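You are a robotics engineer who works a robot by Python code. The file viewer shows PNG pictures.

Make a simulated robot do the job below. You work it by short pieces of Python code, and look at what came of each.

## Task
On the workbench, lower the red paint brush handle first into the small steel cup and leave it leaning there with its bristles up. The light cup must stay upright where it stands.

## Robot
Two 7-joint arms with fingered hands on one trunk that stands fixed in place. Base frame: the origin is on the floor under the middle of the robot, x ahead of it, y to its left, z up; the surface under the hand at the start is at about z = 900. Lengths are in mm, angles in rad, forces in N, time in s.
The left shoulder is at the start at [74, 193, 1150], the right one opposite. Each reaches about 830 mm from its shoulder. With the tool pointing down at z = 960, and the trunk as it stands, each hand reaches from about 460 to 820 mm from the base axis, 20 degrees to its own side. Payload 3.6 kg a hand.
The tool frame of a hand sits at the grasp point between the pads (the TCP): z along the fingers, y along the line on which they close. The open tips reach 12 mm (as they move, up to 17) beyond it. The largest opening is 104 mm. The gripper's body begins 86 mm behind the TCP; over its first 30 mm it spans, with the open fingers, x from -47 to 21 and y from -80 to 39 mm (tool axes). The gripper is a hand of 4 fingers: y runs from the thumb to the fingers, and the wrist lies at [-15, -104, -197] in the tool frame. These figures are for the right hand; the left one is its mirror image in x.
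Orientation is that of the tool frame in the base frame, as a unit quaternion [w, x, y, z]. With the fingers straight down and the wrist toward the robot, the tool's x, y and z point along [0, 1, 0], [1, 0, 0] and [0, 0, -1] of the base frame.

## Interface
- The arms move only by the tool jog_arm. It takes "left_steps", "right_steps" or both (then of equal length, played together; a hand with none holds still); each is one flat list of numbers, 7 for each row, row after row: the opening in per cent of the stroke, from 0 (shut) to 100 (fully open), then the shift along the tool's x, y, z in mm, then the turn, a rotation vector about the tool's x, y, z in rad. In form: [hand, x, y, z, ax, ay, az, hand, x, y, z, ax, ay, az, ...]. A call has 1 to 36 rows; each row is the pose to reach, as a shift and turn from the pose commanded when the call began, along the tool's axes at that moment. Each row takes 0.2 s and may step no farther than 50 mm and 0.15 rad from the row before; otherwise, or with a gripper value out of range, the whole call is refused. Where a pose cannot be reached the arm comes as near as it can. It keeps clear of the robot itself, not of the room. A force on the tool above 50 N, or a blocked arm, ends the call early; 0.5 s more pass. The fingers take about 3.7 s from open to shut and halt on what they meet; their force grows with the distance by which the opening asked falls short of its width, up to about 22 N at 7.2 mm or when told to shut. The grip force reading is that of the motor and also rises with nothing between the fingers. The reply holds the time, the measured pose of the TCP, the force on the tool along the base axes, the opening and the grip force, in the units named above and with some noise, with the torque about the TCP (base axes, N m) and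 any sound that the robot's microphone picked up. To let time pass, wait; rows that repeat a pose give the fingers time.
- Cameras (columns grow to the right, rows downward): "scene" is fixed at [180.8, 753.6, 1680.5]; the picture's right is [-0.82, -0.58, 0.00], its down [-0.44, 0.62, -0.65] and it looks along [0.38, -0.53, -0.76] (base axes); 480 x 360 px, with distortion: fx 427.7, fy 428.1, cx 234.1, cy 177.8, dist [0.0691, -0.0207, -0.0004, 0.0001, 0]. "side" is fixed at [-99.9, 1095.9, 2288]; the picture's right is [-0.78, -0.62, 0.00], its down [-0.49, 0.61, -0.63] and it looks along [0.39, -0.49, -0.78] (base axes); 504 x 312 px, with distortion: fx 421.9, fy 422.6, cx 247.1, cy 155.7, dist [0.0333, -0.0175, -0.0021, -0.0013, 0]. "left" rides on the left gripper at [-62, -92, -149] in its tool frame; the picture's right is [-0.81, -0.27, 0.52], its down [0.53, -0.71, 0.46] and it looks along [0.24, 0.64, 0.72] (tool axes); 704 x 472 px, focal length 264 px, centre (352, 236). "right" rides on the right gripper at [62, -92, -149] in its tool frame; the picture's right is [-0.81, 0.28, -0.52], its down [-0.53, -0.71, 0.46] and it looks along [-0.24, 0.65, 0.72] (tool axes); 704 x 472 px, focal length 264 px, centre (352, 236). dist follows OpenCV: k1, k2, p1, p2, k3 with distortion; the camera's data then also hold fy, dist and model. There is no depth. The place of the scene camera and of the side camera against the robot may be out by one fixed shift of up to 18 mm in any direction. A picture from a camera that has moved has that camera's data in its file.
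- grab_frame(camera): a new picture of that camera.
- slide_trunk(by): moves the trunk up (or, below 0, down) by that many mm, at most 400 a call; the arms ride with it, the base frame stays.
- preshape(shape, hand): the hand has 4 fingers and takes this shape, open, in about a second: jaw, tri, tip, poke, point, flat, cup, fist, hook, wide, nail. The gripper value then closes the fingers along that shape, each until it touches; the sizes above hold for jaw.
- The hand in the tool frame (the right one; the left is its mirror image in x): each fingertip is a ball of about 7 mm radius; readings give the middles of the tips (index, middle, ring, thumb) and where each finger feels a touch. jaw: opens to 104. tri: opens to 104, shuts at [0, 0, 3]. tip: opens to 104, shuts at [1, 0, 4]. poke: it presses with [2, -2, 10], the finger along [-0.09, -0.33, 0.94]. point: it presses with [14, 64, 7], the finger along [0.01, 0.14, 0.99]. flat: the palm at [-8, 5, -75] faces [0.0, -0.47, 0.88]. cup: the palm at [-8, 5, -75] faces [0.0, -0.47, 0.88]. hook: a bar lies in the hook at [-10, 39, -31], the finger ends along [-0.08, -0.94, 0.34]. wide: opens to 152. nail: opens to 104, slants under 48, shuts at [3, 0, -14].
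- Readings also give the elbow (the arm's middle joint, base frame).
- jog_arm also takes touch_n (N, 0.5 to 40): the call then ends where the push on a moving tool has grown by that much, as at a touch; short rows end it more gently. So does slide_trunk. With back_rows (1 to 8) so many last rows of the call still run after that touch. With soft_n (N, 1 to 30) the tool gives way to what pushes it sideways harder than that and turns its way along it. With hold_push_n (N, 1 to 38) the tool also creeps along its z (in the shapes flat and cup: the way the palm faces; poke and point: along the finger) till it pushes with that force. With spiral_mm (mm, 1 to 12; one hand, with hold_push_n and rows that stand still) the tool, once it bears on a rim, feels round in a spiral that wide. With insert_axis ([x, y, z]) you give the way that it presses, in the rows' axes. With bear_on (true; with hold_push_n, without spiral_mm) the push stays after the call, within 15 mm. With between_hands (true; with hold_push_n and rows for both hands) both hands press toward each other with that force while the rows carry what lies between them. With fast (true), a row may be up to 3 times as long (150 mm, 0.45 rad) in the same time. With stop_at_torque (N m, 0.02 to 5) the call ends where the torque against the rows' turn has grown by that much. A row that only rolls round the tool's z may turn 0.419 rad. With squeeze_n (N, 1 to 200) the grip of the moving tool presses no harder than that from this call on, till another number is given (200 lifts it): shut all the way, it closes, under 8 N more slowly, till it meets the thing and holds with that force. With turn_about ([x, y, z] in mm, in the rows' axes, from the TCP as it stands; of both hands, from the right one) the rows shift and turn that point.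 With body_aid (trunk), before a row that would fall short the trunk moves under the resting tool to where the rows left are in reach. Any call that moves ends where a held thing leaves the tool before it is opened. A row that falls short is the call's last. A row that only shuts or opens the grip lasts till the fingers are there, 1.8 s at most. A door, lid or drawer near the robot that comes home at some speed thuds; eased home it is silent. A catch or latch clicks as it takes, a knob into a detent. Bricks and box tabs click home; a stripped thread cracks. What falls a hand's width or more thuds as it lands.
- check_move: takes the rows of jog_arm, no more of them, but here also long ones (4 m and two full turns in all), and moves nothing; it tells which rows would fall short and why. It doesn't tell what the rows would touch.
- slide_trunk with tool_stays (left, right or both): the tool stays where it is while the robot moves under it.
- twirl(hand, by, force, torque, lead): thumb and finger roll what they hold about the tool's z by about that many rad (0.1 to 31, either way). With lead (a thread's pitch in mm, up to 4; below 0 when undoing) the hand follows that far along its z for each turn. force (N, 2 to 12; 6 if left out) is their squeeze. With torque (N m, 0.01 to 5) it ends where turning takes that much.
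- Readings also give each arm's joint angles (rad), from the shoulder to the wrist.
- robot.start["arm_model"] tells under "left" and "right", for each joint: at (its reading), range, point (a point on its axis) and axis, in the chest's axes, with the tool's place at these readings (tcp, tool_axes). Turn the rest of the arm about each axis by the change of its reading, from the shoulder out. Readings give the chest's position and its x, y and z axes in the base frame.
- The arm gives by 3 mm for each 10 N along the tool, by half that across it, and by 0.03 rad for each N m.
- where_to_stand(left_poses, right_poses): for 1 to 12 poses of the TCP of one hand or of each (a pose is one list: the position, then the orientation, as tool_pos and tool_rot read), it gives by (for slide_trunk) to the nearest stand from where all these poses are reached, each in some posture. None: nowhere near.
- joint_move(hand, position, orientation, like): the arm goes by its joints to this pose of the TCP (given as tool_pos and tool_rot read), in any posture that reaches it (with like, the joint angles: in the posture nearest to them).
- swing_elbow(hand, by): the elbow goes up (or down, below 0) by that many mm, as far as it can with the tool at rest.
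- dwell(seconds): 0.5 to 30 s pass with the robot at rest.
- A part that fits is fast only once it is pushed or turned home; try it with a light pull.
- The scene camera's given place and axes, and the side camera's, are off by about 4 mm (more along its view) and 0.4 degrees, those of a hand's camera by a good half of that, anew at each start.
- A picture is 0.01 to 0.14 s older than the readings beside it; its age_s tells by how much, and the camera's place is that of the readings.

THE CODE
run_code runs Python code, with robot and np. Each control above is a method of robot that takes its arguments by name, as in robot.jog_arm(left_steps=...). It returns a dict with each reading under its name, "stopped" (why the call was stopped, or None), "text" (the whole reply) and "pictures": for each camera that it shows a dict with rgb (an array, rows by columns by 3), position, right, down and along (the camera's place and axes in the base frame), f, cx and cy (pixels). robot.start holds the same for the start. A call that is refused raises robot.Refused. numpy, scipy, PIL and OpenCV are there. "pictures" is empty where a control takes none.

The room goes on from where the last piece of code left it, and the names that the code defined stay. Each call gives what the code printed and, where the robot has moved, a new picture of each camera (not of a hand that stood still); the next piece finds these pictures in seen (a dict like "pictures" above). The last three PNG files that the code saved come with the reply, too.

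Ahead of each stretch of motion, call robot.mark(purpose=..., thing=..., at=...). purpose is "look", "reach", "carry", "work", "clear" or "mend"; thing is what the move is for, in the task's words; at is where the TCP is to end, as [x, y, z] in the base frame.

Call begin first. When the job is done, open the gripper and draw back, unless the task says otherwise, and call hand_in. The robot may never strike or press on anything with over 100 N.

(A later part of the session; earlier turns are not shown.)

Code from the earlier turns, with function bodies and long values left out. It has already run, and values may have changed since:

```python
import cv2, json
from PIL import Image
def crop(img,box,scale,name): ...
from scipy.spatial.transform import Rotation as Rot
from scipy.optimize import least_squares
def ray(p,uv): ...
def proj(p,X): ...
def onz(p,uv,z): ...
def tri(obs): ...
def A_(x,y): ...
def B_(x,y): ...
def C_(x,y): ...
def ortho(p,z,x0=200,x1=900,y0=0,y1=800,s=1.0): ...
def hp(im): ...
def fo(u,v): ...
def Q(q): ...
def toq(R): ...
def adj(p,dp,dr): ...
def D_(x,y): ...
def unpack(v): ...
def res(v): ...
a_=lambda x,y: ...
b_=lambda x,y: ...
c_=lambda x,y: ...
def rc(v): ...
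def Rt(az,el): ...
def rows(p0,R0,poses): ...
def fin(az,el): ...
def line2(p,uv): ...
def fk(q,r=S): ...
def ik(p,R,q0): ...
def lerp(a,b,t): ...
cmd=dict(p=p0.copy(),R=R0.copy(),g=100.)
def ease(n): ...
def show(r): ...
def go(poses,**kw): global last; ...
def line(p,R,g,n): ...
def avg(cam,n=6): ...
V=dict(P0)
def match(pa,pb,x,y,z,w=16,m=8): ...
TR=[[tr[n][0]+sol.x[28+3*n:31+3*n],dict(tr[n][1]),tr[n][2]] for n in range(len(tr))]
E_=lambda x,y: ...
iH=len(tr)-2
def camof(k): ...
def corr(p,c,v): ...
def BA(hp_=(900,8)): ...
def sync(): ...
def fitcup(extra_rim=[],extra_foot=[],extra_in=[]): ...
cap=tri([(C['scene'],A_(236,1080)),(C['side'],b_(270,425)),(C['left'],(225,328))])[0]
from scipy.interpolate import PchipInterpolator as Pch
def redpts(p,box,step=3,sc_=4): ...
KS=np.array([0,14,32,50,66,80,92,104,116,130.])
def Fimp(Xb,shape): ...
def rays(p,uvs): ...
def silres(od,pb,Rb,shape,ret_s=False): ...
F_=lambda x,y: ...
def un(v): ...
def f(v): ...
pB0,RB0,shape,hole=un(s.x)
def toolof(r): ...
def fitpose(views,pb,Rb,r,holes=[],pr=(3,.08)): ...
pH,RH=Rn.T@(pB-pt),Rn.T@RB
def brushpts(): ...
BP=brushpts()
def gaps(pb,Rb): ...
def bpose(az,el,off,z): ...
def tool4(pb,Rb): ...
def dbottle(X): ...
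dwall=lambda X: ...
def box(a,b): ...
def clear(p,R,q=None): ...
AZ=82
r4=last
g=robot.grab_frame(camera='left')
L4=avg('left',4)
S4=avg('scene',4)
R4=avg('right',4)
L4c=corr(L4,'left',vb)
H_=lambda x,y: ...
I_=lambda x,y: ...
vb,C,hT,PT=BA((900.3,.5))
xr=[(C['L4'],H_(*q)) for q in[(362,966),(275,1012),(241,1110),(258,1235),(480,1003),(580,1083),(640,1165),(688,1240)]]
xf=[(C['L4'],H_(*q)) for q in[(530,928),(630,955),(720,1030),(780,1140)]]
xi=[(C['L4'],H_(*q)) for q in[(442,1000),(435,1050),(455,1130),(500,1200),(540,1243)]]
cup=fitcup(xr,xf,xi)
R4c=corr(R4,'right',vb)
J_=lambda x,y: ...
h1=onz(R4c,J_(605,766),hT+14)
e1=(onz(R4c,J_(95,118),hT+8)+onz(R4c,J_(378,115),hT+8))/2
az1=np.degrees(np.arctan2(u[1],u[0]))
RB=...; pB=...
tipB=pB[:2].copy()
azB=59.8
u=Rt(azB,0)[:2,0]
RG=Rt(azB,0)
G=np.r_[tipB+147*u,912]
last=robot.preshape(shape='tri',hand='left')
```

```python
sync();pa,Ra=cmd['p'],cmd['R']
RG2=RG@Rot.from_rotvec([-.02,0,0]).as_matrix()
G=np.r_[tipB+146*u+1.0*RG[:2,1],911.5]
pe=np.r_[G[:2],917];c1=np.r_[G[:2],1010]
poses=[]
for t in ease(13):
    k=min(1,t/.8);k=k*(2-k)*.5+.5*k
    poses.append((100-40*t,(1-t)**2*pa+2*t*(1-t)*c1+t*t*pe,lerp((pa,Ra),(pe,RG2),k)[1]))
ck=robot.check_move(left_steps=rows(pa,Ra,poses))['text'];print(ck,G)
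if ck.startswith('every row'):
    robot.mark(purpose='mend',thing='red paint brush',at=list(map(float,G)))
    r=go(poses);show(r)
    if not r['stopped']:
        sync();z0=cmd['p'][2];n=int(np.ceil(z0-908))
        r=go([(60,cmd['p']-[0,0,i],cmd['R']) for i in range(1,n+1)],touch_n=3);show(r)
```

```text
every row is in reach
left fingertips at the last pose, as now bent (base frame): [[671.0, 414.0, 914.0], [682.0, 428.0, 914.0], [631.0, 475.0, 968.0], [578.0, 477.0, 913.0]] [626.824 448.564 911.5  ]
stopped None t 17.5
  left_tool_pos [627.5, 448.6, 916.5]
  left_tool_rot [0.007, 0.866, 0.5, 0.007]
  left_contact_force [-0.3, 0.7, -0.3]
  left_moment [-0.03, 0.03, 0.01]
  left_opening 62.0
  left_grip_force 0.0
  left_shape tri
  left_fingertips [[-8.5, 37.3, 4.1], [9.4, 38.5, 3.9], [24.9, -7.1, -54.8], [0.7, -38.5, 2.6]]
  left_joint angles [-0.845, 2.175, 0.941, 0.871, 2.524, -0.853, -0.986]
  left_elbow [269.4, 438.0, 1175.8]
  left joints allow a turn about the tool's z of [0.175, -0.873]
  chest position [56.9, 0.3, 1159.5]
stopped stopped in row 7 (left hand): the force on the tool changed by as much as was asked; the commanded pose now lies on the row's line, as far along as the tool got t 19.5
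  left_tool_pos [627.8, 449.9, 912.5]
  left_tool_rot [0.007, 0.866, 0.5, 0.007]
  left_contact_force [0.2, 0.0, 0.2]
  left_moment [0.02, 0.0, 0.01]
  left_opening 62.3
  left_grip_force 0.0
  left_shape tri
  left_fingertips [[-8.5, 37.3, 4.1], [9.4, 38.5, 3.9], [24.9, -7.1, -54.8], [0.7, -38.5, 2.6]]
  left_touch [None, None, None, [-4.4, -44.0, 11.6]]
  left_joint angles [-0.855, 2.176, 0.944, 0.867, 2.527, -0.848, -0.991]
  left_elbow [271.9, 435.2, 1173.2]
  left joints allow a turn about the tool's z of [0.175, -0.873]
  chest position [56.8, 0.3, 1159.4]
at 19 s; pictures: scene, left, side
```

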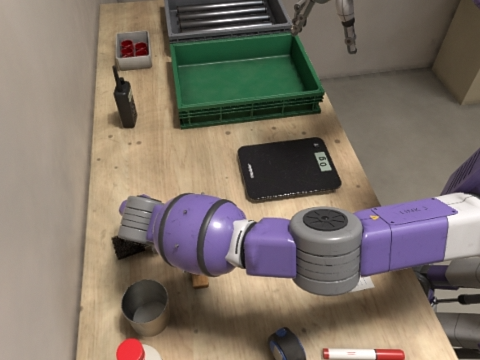

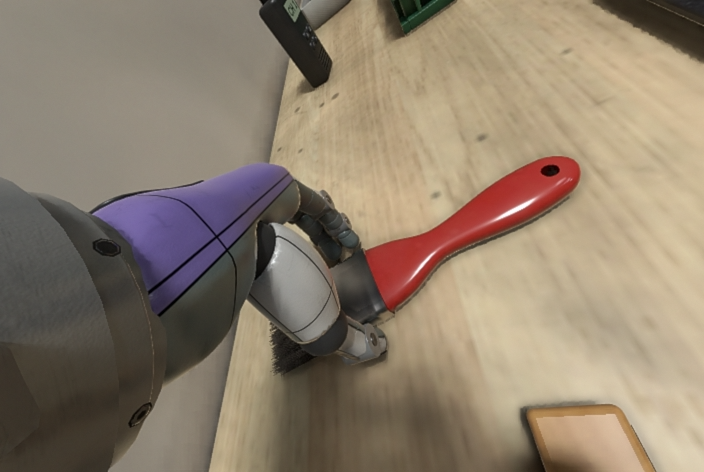

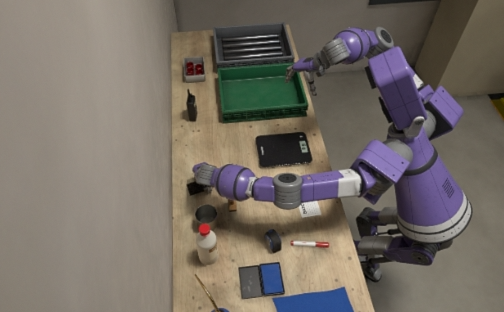

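```python
def holeuv(p,guess,w=16):
    x,y=int(guess[0]),int(guess[1]);im=p['rgb'][y-w:y+w+1,x-w:x+w+1].astype(float)
    m=(im[...,0]<np.percentile(im[...,0],40)*.62).astype(np.uint8)
    n,l,st,ce=cv2.connectedComponentsWithStats(m);i=1+np.argmin(np.linalg.norm(ce[1:]-w,axis=1)-.05*st[1:,4]);return ce[i]+[x-w,y-w]
def inhand(r,pb=None,Rb=None,n=3):
    p=corr(avg('left',n),'left',vb);pt,Rn=toolof(r)
    if pb is None:pb,Rb=pt+Rn@pH,Rn@RH
    h=holeuv(p,proj(p,pb+Rb@hole)[0]);print('hole px',h)
    a,b=fitpose([(p,redpts(p,(350,110,620,340),4),1)],pb,Rb,r,[(p,h)],(1.5,.1))
    return Rn.T@(a-pt),Rn.T@b,p
pH,RH,L5=inhand(last,pB,RB)
sync();pa=cmd['p'];Rl=cmd['R']@Rot.from_rotvec([.02,0,0]).as_matrix();pl_=pa-[0,0,1.2]
r=go([(60,pl_,Rl),(60,pl_,Rl),(0,pl_,Rl),(0,pl_,Rl)],hold_push_n=3,squeeze_n=8);print(r['text'])
pH,RH,L6=inhand(last)
crop(L6['rgb'],(300,190,440,380),6,'a.png')
```

```text
hole px [549.798 170.018]
rms 0.12835007207148794 tip in tool [-148.469   -3.291    3.418] grip pt [-3.474 -2.183  3.921] rot deg [ 0.391 -0.197  0.438]
time: 21.8
left_tool_pos: [626.8, 447.8, 911.3]
left_tool_rot: [0.0, 0.866, 0.501, 0.0]
left_contact_force: [-0.1, 0.1, 1.8]
left_mean force: [-0.15, 0.24, 3.29]
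left_moment: [-0.03, -0.01, -0.01]
left_opening: 45.7
left_grip_force: 8.0
left_shape: tri
left_fingertips: [[-8.7, 28.4, 3.6], [7.9, 27.7, 3.5], [25.8, -5.9, -62.3], [-0.1, -33.9, 3.4]]
left_touch: [[-9.3, 23.3, 5.0], [8.7, 23.6, 5.0], -, [-1.5, -29.1, 4.2]]
left_joint angles: [-0.86, 2.194, 0.941, 0.843, 2.527, -0.869, -0.983]
left_elbow: [276.4, 435.0, 1172.3]
right_tool_pos: [480.8, 55.7, 1222.0]
right_tool_rot: [0.0, 0.707, 0.707, 0.0]
right_contact_force: [0.1, -0.1, 0.8]
right_mean force: [0.01, 0.09, -0.16]
right_moment: [0.02, 0.03, 0.04]
right_opening: 103.6
right_grip_force: 0.1
right_shape: jaw
right_fingertips: [[6.1, 57.9, 2.9], [-10.9, 59.5, 4.1], [-27.2, 59.0, 0.1], [0.0, -58.5, 1.4]]
right_joint angles: [2.592, 0.192, -1.292, 1.564, -1.714, 1.82, -1.806]
right_elbow: [343.2, -224.4, 1309.5]
left joints allow a turn about the tool's z of: [0.175, -0.873]
trunk travel left (down, up): [-384.0, 152.0]
chest position: [56.7, 0.3, 1159.4]
chest axes: [[0.8707, 0.0, -0.4918], [0.0, 1.0, 0.0], [0.4918, 0.0, 0.8707]]
hole px [550.799 171.053]
rms 0.16344314357791762 tip in tool [-146.966   -4.099    3.497] grip pt [-1.996 -1.148  3.358] rot deg [-0.824  0.046  1.166]
at 22 s; pictures: scene, left, side, a.png
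```

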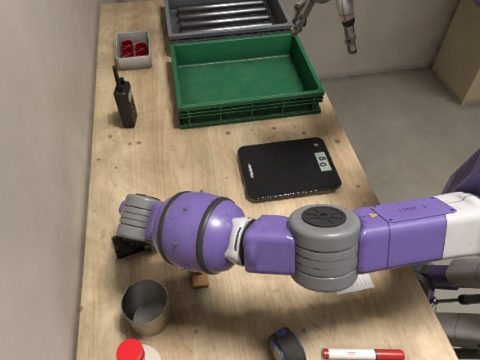

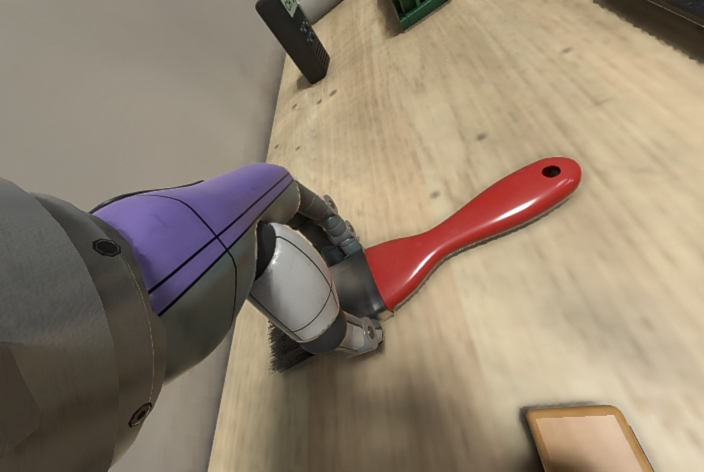

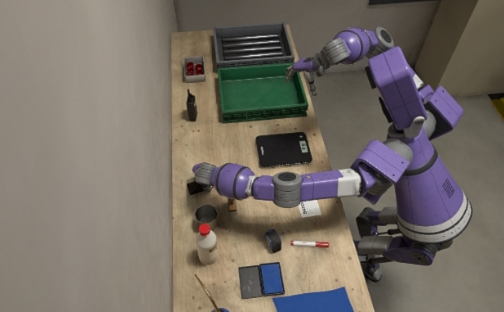

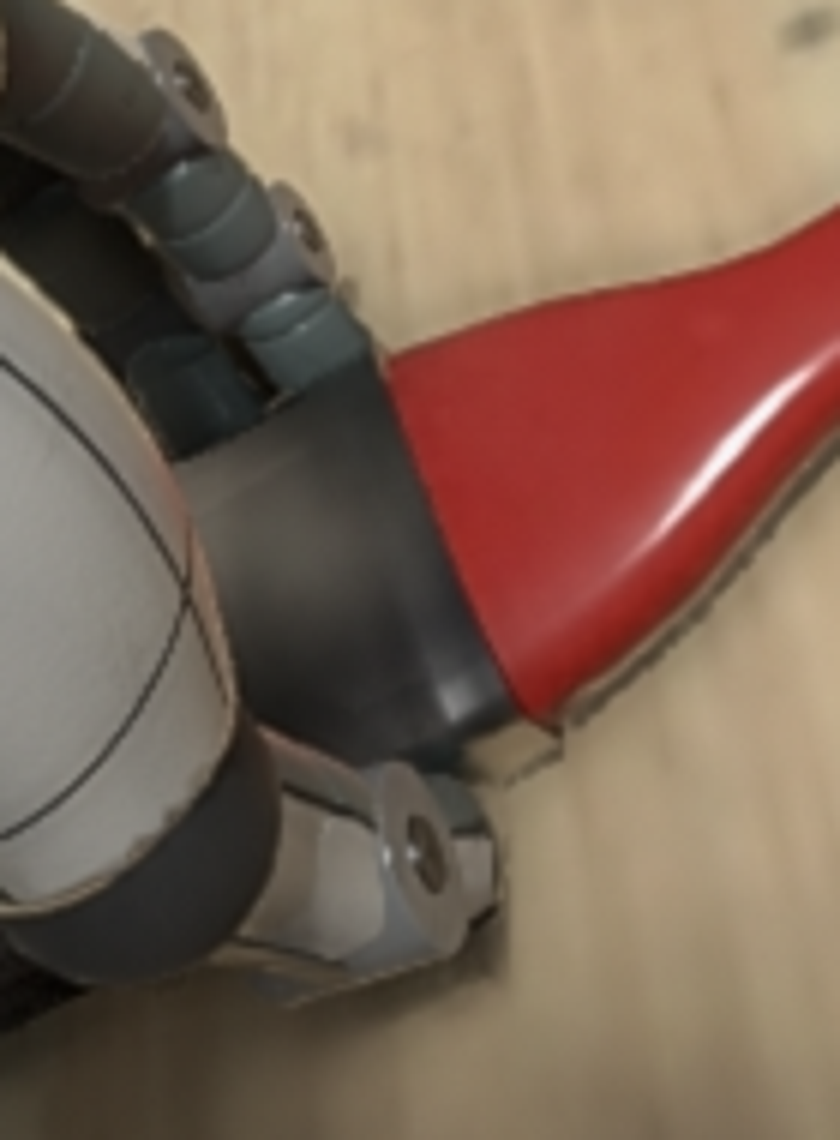

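```python
sync()
robot.mark(purpose='mend',thing='red paint brush',at=list(map(float,cmd['p']+[0,0,13])))
r=go(line(cmd['p']+[0,0,13],cmd['R'],0,4));show(r)
pH,RH,L7=inhand(last,n=1)
last=robot.dwell(seconds=2);show(last)
pH,RH,L8=inhand(last,n=2)
```

```text
stopped None t 23.0
  left_tool_pos [629.3, 447.6, 924.4]
  left_tool_rot [0.001, 0.866, 0.501, 0.0]
  left_contact_force [0.0, 0.0, -0.8]
  left_moment [0.02, -0.02, -0.01]
  left_opening 45.3
  left_grip_force 8.1
  left_shape tri
  left_fingertips [[-8.7, 28.4, 3.6], [7.9, 27.7, 3.5], [25.4, -5.1, -66.1], [-0.3, -33.1, 2.4]]
  left_touch [[-9.6, 22.3, 4.0], [7.7, 22.7, 4.3], None, [0.0, -27.8, 3.5]]
  left_joint angles [-0.833, 2.194, 0.935, 0.843, 2.515, -0.888, -0.967]
  left_elbow [274.2, 432.5, 1176.8]
  left joints allow a turn about the tool's z of [0.175, -2.269]
  chest position [56.9, 0.3, 1159.4]
hole px [551.295 174.211]
rms 0.23263637524074018 tip in tool [-145.836   -6.307    9.54 ] grip pt [-0.941 -3.864  4.588] rot deg [-0.272  1.955  0.97 ]
stopped None t 25.0
  left_tool_pos [629.4, 447.5, 924.4]
  left_tool_rot [0.001, 0.866, 0.501, 0.0]
  left_contact_force [-0.3, 1.3, 0.3]
  left_mean force [0.05, 0.06, -0.56]
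  left_moment [0.02, 0.01, -0.01]
  left_opening 45.3
  left_grip_force 7.7
  left_shape tri
  left_fingertips [[-8.7, 28.4, 3.6], [7.9, 27.7, 3.5], [25.4, -5.1, -66.1], [-0.3, -33.1, 2.4]]
  left_touch [[-9.8, 23.3, 3.1], [8.4, 23.4, 4.4], None, [-0.3, -27.9, 3.4]]
  left_joint angles [-0.833, 2.194, 0.935, 0.843, 2.515, -0.888, -0.969]
  left_elbow [274.2, 432.5, 1176.8]
  chest position [57.0, 0.3, 1159.4]
hole px [551.293 174.072]
rms 0.10308908238075098 tip in tool [-145.799   -6.381    9.345] grip pt [-0.894 -3.862  4.73 ] rot deg [-0.209  1.822  0.999]
at 25 s; pictures: scene, left, side
```

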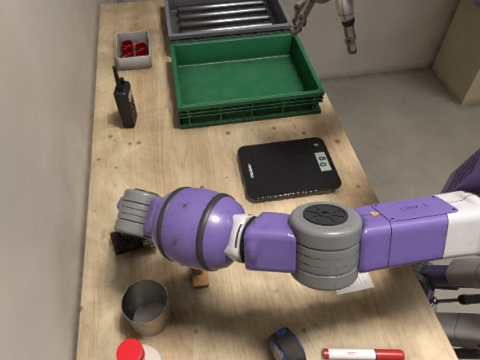

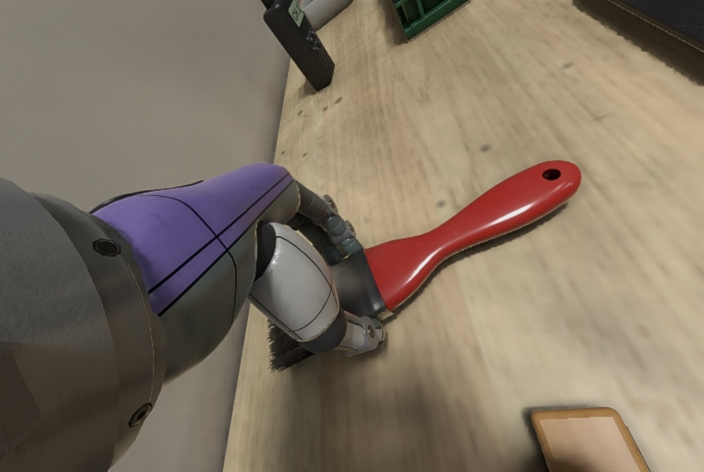

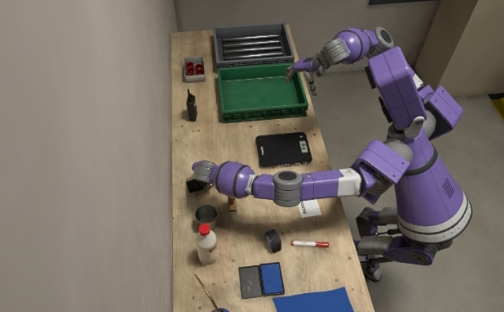

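```python
cup=np.array([506.6,579.3,74.6,39.6,34.1,1.5])
s=least_squares(lambda v:gaps(*bpose(AZ,*v))-[0,0,.3],[53,-28,904],diff_step=[1e-2,1e-2,1e-4]);rest=s.x;print(rest)
sync();pa,Ra=cmd['p'],cmd['R']
pe,Re=tool4(*bpose(AZ,62,-16,1000))
B=[pa,pa+[-3,0,125],pe+[28,-42,42],pe]
poses=[];q=np.array(last['left_joint angles']);mins=[]
for t in ease(32):
    p=(1-t)**3*B[0]+3*t*(1-t)**2*B[1]+3*t*t*(1-t)*B[2]+t**3*B[3]
    R=lerp((pa,Ra),(pe,Re),t*t*(3-2*t)*.4+.6*t)[1];poses.append((0,p,R));q,e=ik(p,R,q)
    c=clear(p,R,q);X=p+R@pH+BP@(R@RH).T
    dst=np.hypot(np.maximum(np.linalg.norm(X[:,:2]-[488,460],axis=1)-17,0),np.maximum(X[:,2]-980,0)).min()
    dc=np.hypot(np.maximum(np.linalg.norm(X[:,:2]-cup[:2],axis=1)-40,0),np.maximum(X[:,2]-975,0)).min()
    mins.append((min(v[0] for v in c.values()),min(v[1] for v in c.values()),dst,dc,X[:,2].min()-hT))
mins=np.min(mins,0);print('bottle wall stamp cup bench',mins)
ck=robot.check_move(left_steps=rows(pa,Ra,poses))['text'];print(ck)
if ck.startswith('every row') and mins[:4].min()>20:
    robot.mark(purpose='carry',thing='red paint brush',at=list(map(float,tool4(*bpose(AZ,*rest))[0])))
    r=go(poses);show(r);print(pe,np.array(toq(Re)))
```

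```text
[ 49.218 -32.131 902.663]
bottle wall stamp cup bench [46.    30.    42.104 24.579  8.605]
every row is in reach
left fingertips at the last pose, as now bent (base frame): [[544.0, 623.0, 1122.0], [544.0, 631.0, 1136.0], [504.0, 583.0, 1185.0], [483.0, 634.0, 1129.0]]
stopped None t 31.8
  left_tool_pos [514.6, 628.2, 1131.9]
  left_tool_rot [-0.326, 0.65, 0.57, 0.382]
  left_contact_force [0.0, -0.2, 0.4]
  left_moment [-0.04, 0.0, -0.02]
  left_opening 45.3
  left_grip_force 8.0
  left_shape tri
  left_fingertips [[-8.7, 28.4, 3.6], [8.3, 28.1, 3.7], [25.0, -3.9, -65.8], [-0.3, -33.1, 2.4]]
  left_touch [[-9.1, 23.6, 3.4], [9.3, 22.9, 3.7], None, [0.7, -27.8, 2.7]]
  left_joint angles [0.541, 1.765, 0.075, 1.724, 0.75, -0.981, -0.045]
  left_elbow [99.3, 495.3, 1214.0]
  left joints allow a turn about the tool's z of [2.793, -2.967]
  chest position [55.9, 0.6, 1160.6]
[ 517.168  626.75  1131.208] [-0.327  0.647  0.574  0.38 ]
at 32 s; pictures: scene, left, side
```

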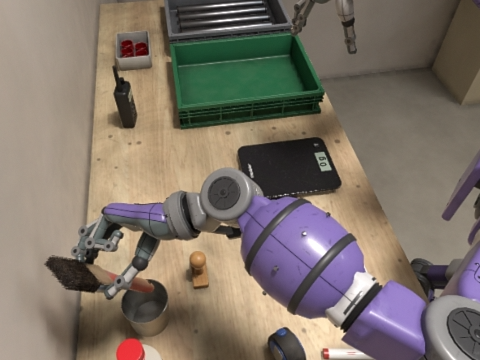

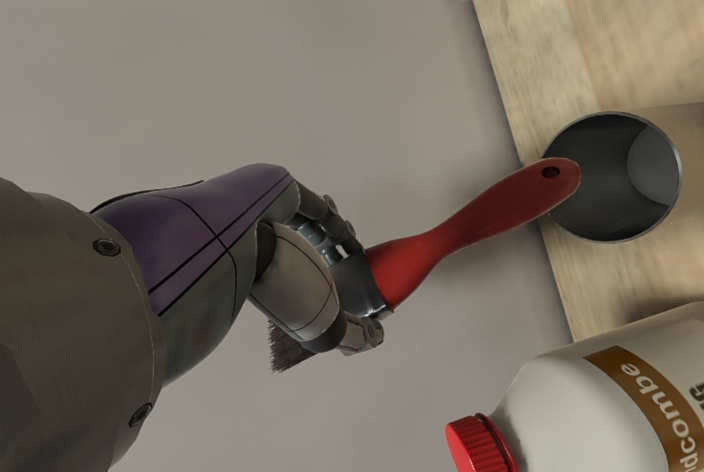

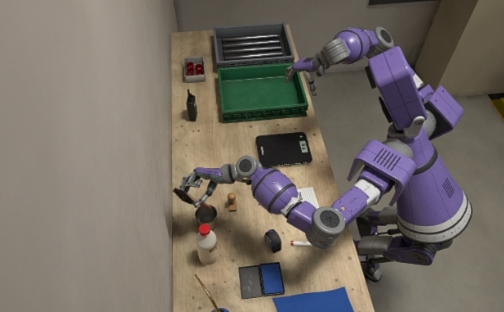

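```python
r9=last
pH,RH,L9=inhand(last,n=5);S9=corr(avg('scene',5),'scene',vb)
def circ(c,r,z): a=np.linspace(0,2*np.pi,90);return np.c_[c[0]+r*np.cos(a),c[1]+r*np.sin(a),np.full(90,z)]
def overlay(p,box,k,name,pb=None,Rb=None,gam=.75):
    im=cv2.resize(p['rgb'][box[1]:box[3],box[0]:box[2]],None,fx=k,fy=k,interpolation=cv2.INTER_CUBIC);im=(255*(im/255.)**gam).astype(np.uint8)
    def dots(X,col):
        for q in (proj(p,X)+.5-np.array(box[:2]))*k: cv2.circle(im,(int(q[0]),int(q[1])),1,col,-1)
    dots(circ(cup,cup[3],hT+cup[2]),(0,255,0));dots(circ(cup,cup[4]-1,hT+cup[5]),(0,255,255));dots(circ(cap,18,1098),(255,255,0));dots(circ(cap,34,1050),(255,255,0))
    if pb is not None:
        ss=np.r_[.1,1,2,4,7,np.arange(10,130,4.)];w=Pch(KS,shape[0])(ss)*np.sqrt(1-(np.maximum(0,14-ss)/14)**2);ss=np.r_[ss,np.arange(130,227,6)];w=np.r_[w,np.full(len(ss)-len(w),25.5)]
        dots(pb+np.r_[np.c_[ss,w,0*w],np.c_[ss,-w,0*w]]@Rb.T,(255,255,255))
    Image.fromarray(im).save(name)
pt,Rn=toolof(last)
overlay(L9,(430,80,704,472),4,'a.png',pt+Rn@pH,Rn@RH);overlay(S9,(35,225,185,360),8,'b.png',pt+Rn@pH,Rn@RH)
overlay(L9,(530,95,704,255),7,'c.png')
print(pt+Rn@pH,Rn@RH)
```

```text
hole px [549.962 171.869]
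rms 0.34077328675955243 tip in tool [-147.202   -2.04     4.996] grip pt [-2.235  0.388  3.074] rot deg [2.396 0.78  0.944]
[ 504.67   560.332 1001.544] [[ 0.073  0.994  0.084]
 [ 0.478 -0.109  0.871]
 [ 0.875 -0.023 -0.483]]
at 32 s; pictures: a.png, b.png, c.png
```

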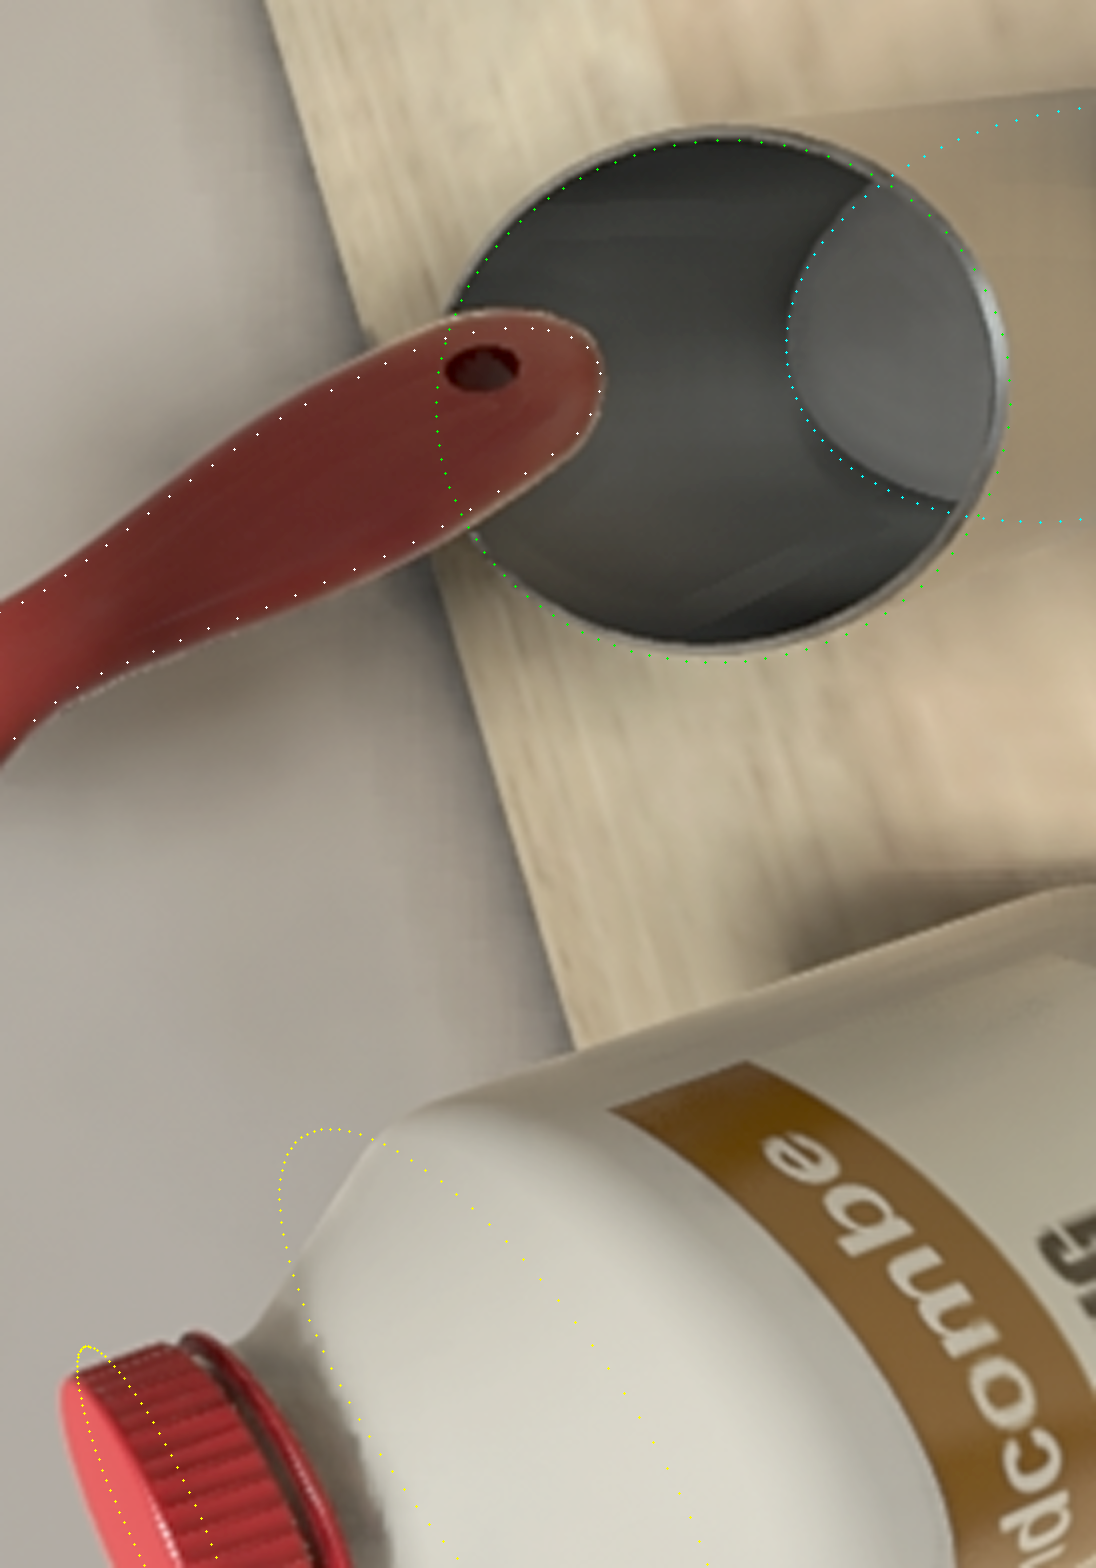

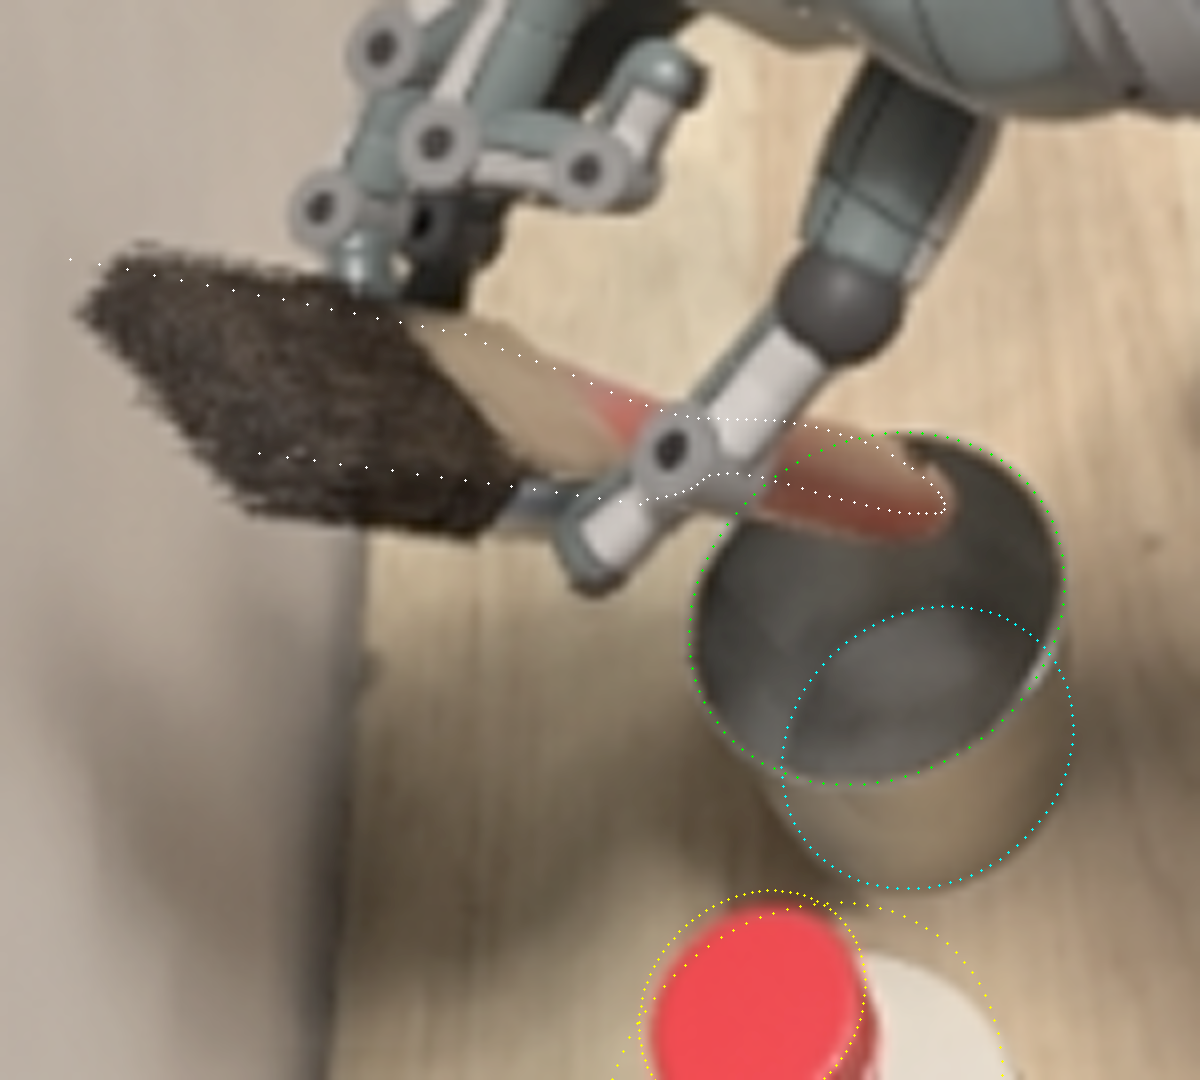

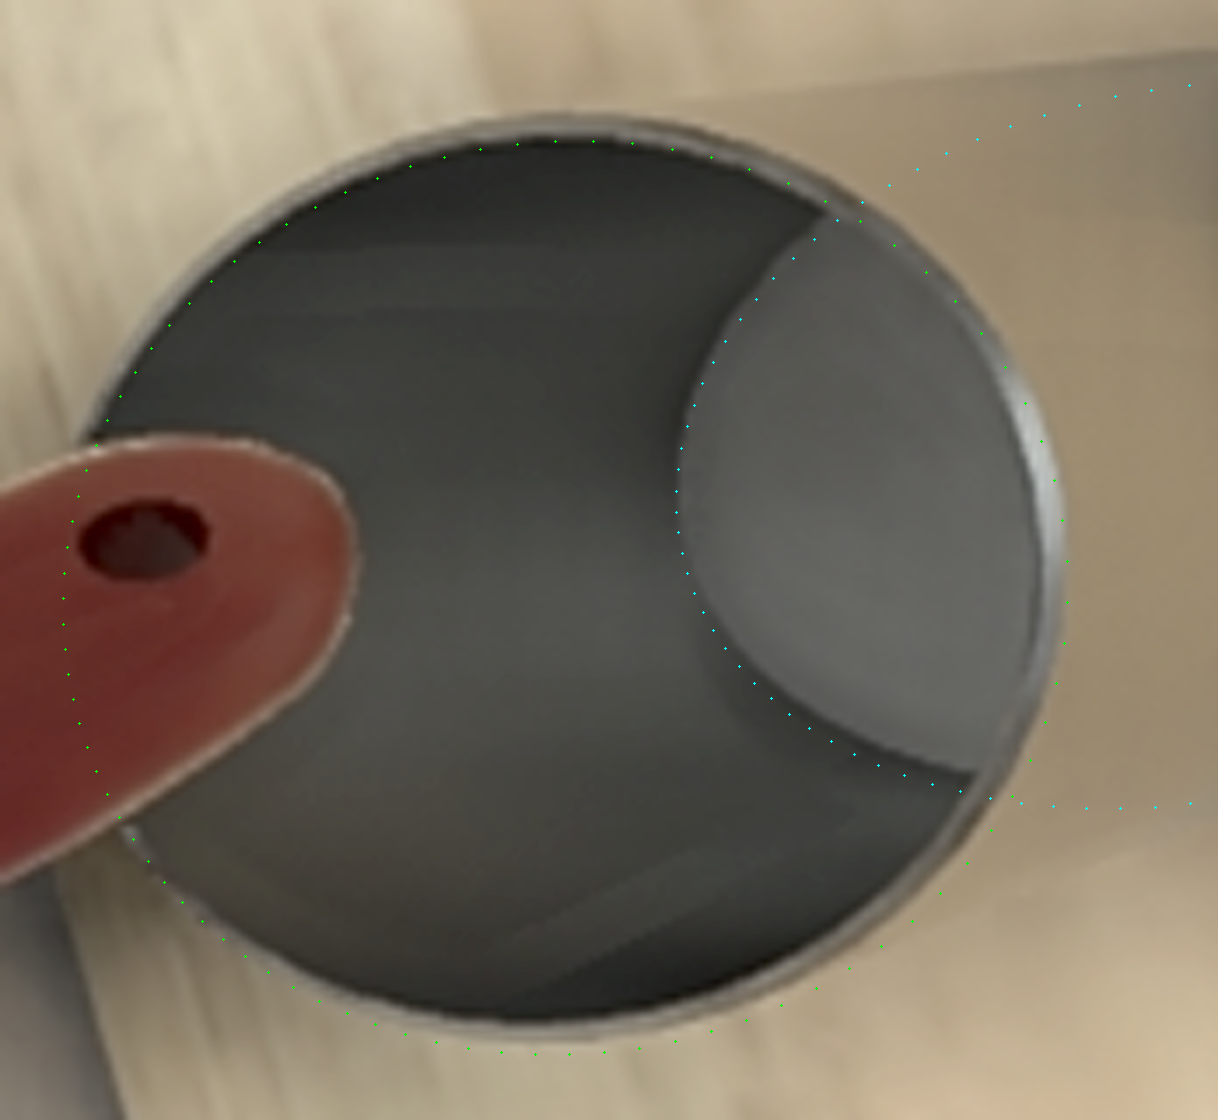

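```python
K_=lambda x,y:(530+x/7-.5,95+y/7-.5)
rin=[K_(*q) for q in[(95,425),(200,285),(350,183),(560,137),(720,162),(830,215),(960,325),(1025,470),(1040,580),(980,770),(850,915),(700,995),(550,1021),(380,1000),(230,930),(140,835)]]
rout=[K_(*q) for q in[(80,425),(190,272),(345,162),(560,113),(730,140),(860,203),(990,335),(1050,465),(1065,570),(1000,785),(860,935),(700,1015),(550,1040)]]
fin_=[K_(*q) for q in[(822,222),(740,295),(690,390),(678,480),(700,585),(770,680),(870,740),(965,770)]]
def cfit(uvs,z,p=L9):
    X=np.array([onz(p,q,z)[:2] for q in uvs]);s=least_squares(lambda v:np.linalg.norm(X-v[:2],axis=1)-v[2],[506,579,35]);return s.x,np.std(s.fun)
for z in(974,975,976):print(z,cfit(rin,z),cfit(rout,z))
for z in(901,902,904):print(z,cfit(fin_,z))
def redpts(p,box,step=3,sc_=4,th=1.62):
    im=cv2.resize(p['rgb'][box[1]:box[3],box[0]:box[2]],None,fx=sc_,fy=sc_,interpolation=cv2.INTER_CUBIC).astype(float)
    m=((im[...,0]>th*im[...,1])&(im[...,0]>30)).astype(np.uint8)
    cs,_=cv2.findContours(m,cv2.RETR_EXTERNAL,cv2.CHAIN_APPROX_NONE);c=max(cs,key=cv2.contourArea)[::step*sc_,0]
    return (c+.5)/sc_-.5+np.array(box[:2])
M_=lambda x,y:(35+x/8-.5,225+y/8-.5)
sp=np.array([M_(*q) for q in[(955,497),(940,530),(900,541),(830,530),(770,513),(935,462),(900,442),(620,388),(570,367)]])
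Rp=Rot.from_rotvec(np.radians([0,1,1])).as_matrix();pp=np.array([-1.5,-2.6,4.1])-Rp@[145,0,0]
for th in(1.4,1.28):
    a,b=fitpose([(L9,redpts(L9,(350,110,620,340),4,th=th),.6),(S9,sp,1)],pt+Rn@pp,Rn@Rp,last,[(L9,K_(144,540))],(.4,.03))
pH,RH=Rn.T@(a-pt),Rn.T@b
overlay(L9,(250,130,620,390),4,'a.png',a,b);overlay(S9,(35,225,185,360),8,'b.png',a,b)
print('wall',[onz(L9,(430+x/4-.5,80+y/4-.5),hT)[:2].sum() for x,y in[(268,10),(480,730),(575,1040)]])
```

```text
974 (array([508.703, 578.79 ,  38.841]), np.float64(0.2751835500322999)) (array([508.903, 578.83 ,  40.396]), np.float64(0.176746901633078))
975 (array([508.106, 578.248,  38.621]), np.float64(0.273627993882946)) (array([508.304, 578.288,  40.168]), np.float64(0.17574778766103194))
976 (array([507.509, 577.705,  38.401]), np.float64(0.2720724377335959)) (array([507.706, 577.745,  39.94 ]), np.float64(0.17474867368897914))
901 (array([508.584, 578.355,  32.477]), np.float64(0.257703610134638))
902 (array([508.162, 577.973,  32.347]), np.float64(0.2566723982370145))
904 (array([507.317, 577.209,  32.087]), np.float64(0.25460997444173145))
rms 0.7941315013603831 tip in tool [-147.553   -1.529    5.493] grip pt [-2.566 -0.106  4.087] rot deg [0.082 0.556 0.562]
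rms 0.7633340251839652 tip in tool [-147.43    -1.709    5.106] grip pt [-2.44  -0.344  4.076] rot deg [-0.816  0.403  0.542]
wall [np.float64(1268.8863154623295), np.float64(1268.9397142186872), np.float64(1267.2648010706887)]
at 32 s; pictures: a.png, b.png
```

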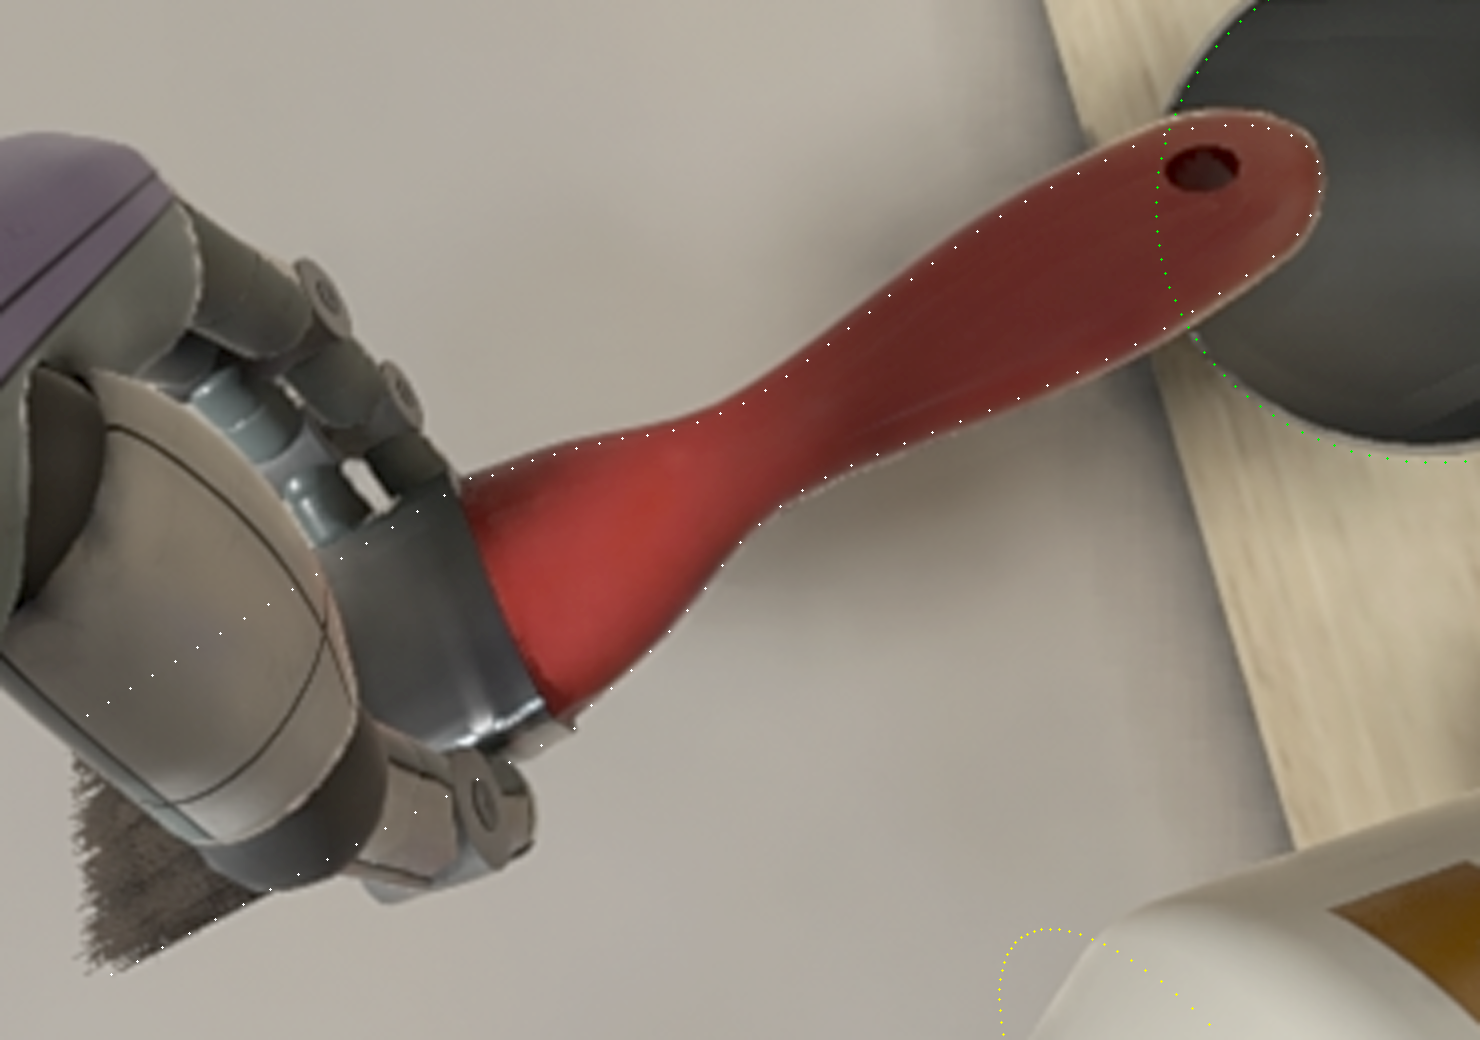

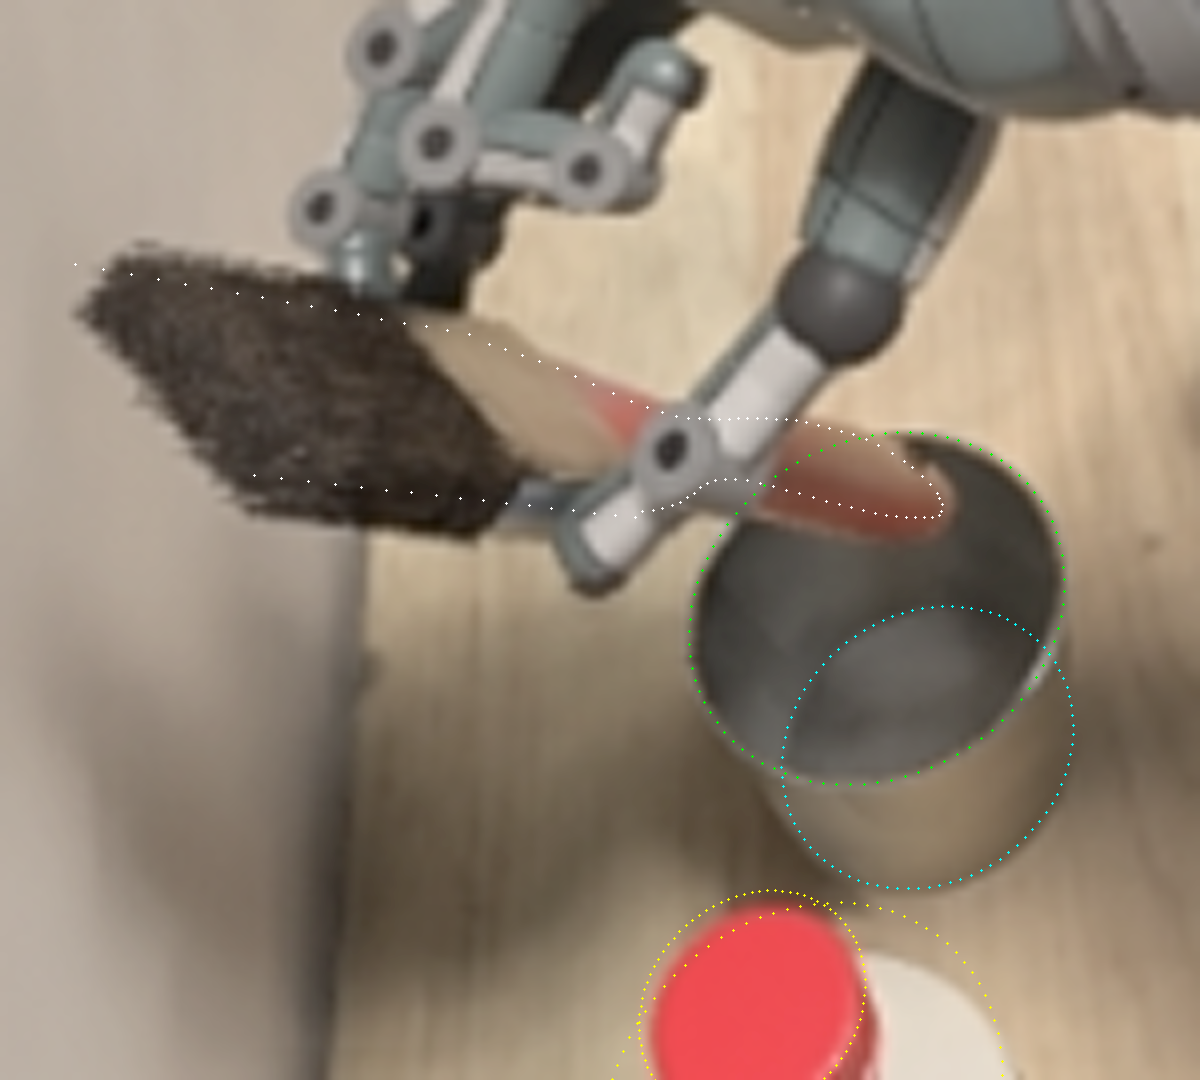

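```python
cup=np.array([508.0,578.3,74.8,39.6,33.4,1.6]);AZ=80
dwall=lambda X:(1265-np.atleast_2d(X)[:,:2].sum(1))/2**.5
s=least_squares(lambda v:gaps(*bpose(AZ,*v))-[0,0,.3],[53,-28,904],diff_step=[1e-2,1e-2,1e-4]);rest=s.x;print(rest,clear(*tool4(*bpose(AZ,*rest))))
sync();pa,Ra=cmd['p'],cmd['R'];b0=(pa+Ra@pH,Ra@RH);b1=bpose(AZ,54,-26,rest[2]+5)
poses=[];gs=[];q=np.array(last['left_joint angles'])
for t in ease(14):
    pb,Rb=lerp(b0,b1,t);p,R=tool4(pb,Rb);poses.append((0,p,R));q,e=ik(p,R,q);c=clear(p,R,q)
    gs.append(np.r_[gaps(pb,Rb),min(v[0] for v in c.values()),min(v[1] for v in c.values())])
gs=np.array(gs);print(gs.round(1),c)
ck=robot.check_move(left_steps=rows(pa,Ra,poses))['text'];print(ck)
if ck.startswith('every row') and gs.min()>4:
    robot.mark(purpose='carry',thing='red paint brush',at=list(map(float,tool4(*bpose(AZ,*rest))[0])))
    r=go(poses);show(r);print(p,np.array(toq(R)))
```

```text
[ 49.579 -31.47  902.747] {'thumb': (17, 89), 'thbase': (17, 109), 'fing': (93, 24), 'body': (40, 81), 'cam': (107, 224), 'wrist': (49, 134), 'brush': (44, 12)}
[[97.8 32.2 58.6 43.  33. ]
 [94.4 29.4 55.4 41.  32. ]
 [88.8 25.  50.4 39.  31. ]
 [81.3 20.2 44.  36.  30. ]
 [72.5 16.4 36.8 34.  29. ]
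 [62.6 14.7 29.9 30.  27. ]
 [52.1 13.  24.8 23.  26. ]
 [41.7 11.4 22.7 19.  24. ]
 [31.8  9.8 21.8 18.  23. ]
 [22.9  8.4 17.1 18.  21. ]
 [15.4  7.2 12.7 18.  20. ]
 [ 9.9  6.3  9.4 18.  20. ]
 [ 6.4  5.8  7.2 18.  19. ]
 [ 5.2  5.6  6.5 18.  19. ]] {'thumb': (18, 91), 'thbase': (21, 114), 'fing': (92, 28), 'body': (53, 90), 'cam': (114, 230), 'wrist': (60, 143), 'brush': (44, 19), 'fore': (106, 204)}
every row is in reach
left fingertips at the last pose, as now bent (base frame): [[547.0, 628.0, 1019.0], [549.0, 638.0, 1033.0], [510.0, 597.0, 1088.0], [487.0, 641.0, 1027.0]]
stopped None t 35.1
  left_tool_pos [520.0, 633.4, 1027.4]
  left_tool_rot [-0.294, 0.675, 0.583, 0.343]
  left_contact_force [1.3, 0.5, -1.0]
  left_moment [0.05, 0.0, -0.02]
  left_opening 45.3
  left_grip_force 7.5
  left_shape tri
  left_fingertips [[-8.7, 28.4, 3.6], [8.3, 28.1, 3.7], [25.0, -3.9, -65.8], [-0.3, -33.1, 2.4]]
  left_touch [[-10.0, 23.4, 3.6], [9.1, 23.1, 4.6], None, [-0.1, -28.1, 3.3]]
  left_joint angles [0.417, 1.648, 0.042, 1.681, 0.674, -0.859, 0.042]
  left_elbow [103.7, 502.5, 1172.2]
  left joints allow a turn about the tool's z of [2.793, -3.665]
  chest position [56.3, 0.9, 1160.1]
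[ 518.341  634.765 1029.436] [-0.293  0.679  0.579  0.343]
at 35 s; pictures: scene, left, side
```

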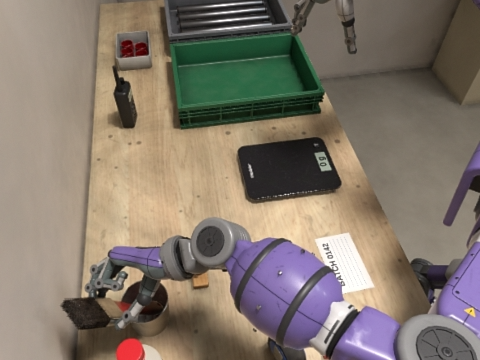

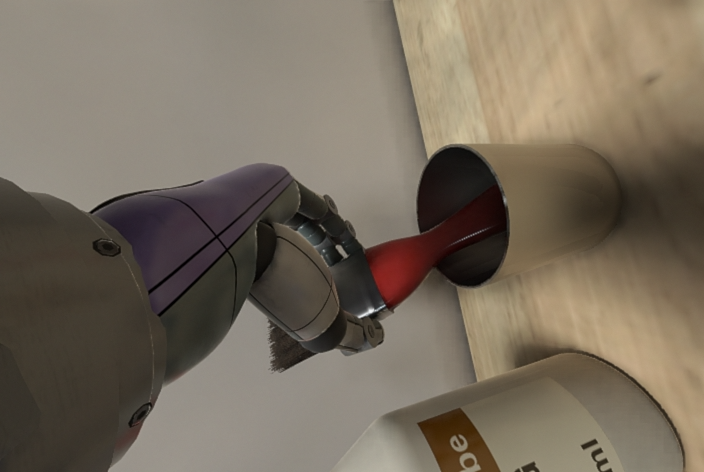

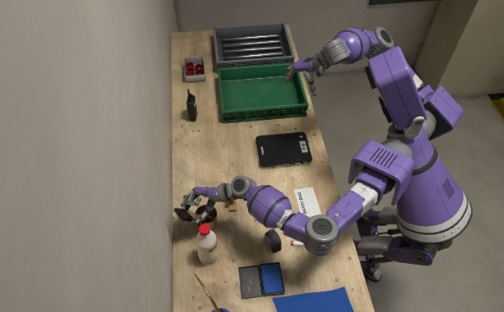

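```python
r10=last;L10=corr(avg('left',5),'left',vb);S10=corr(avg('scene',5),'scene',vb)
pt,Rn=toolof(last);pb,Rb=pt+Rn@pH,Rn@RH;print(pb,Rb,gaps(pb,Rb))
overlay(L10,(350,125,640,330),5,'a.png',pb,Rb);overlay(S10,(50,240,200,360),8,'b.png',pb,Rb)
overlay(L10,(405,135,525,295),8,'c.png')
```

```text
[506.458 551.386 905.519] [[ 0.093  0.986  0.135]
 [ 0.579 -0.164  0.799]
 [ 0.81   0.004 -0.586]] [2.983 4.126 5.672]
at 35 s; pictures: a.png, b.png, c.png
```

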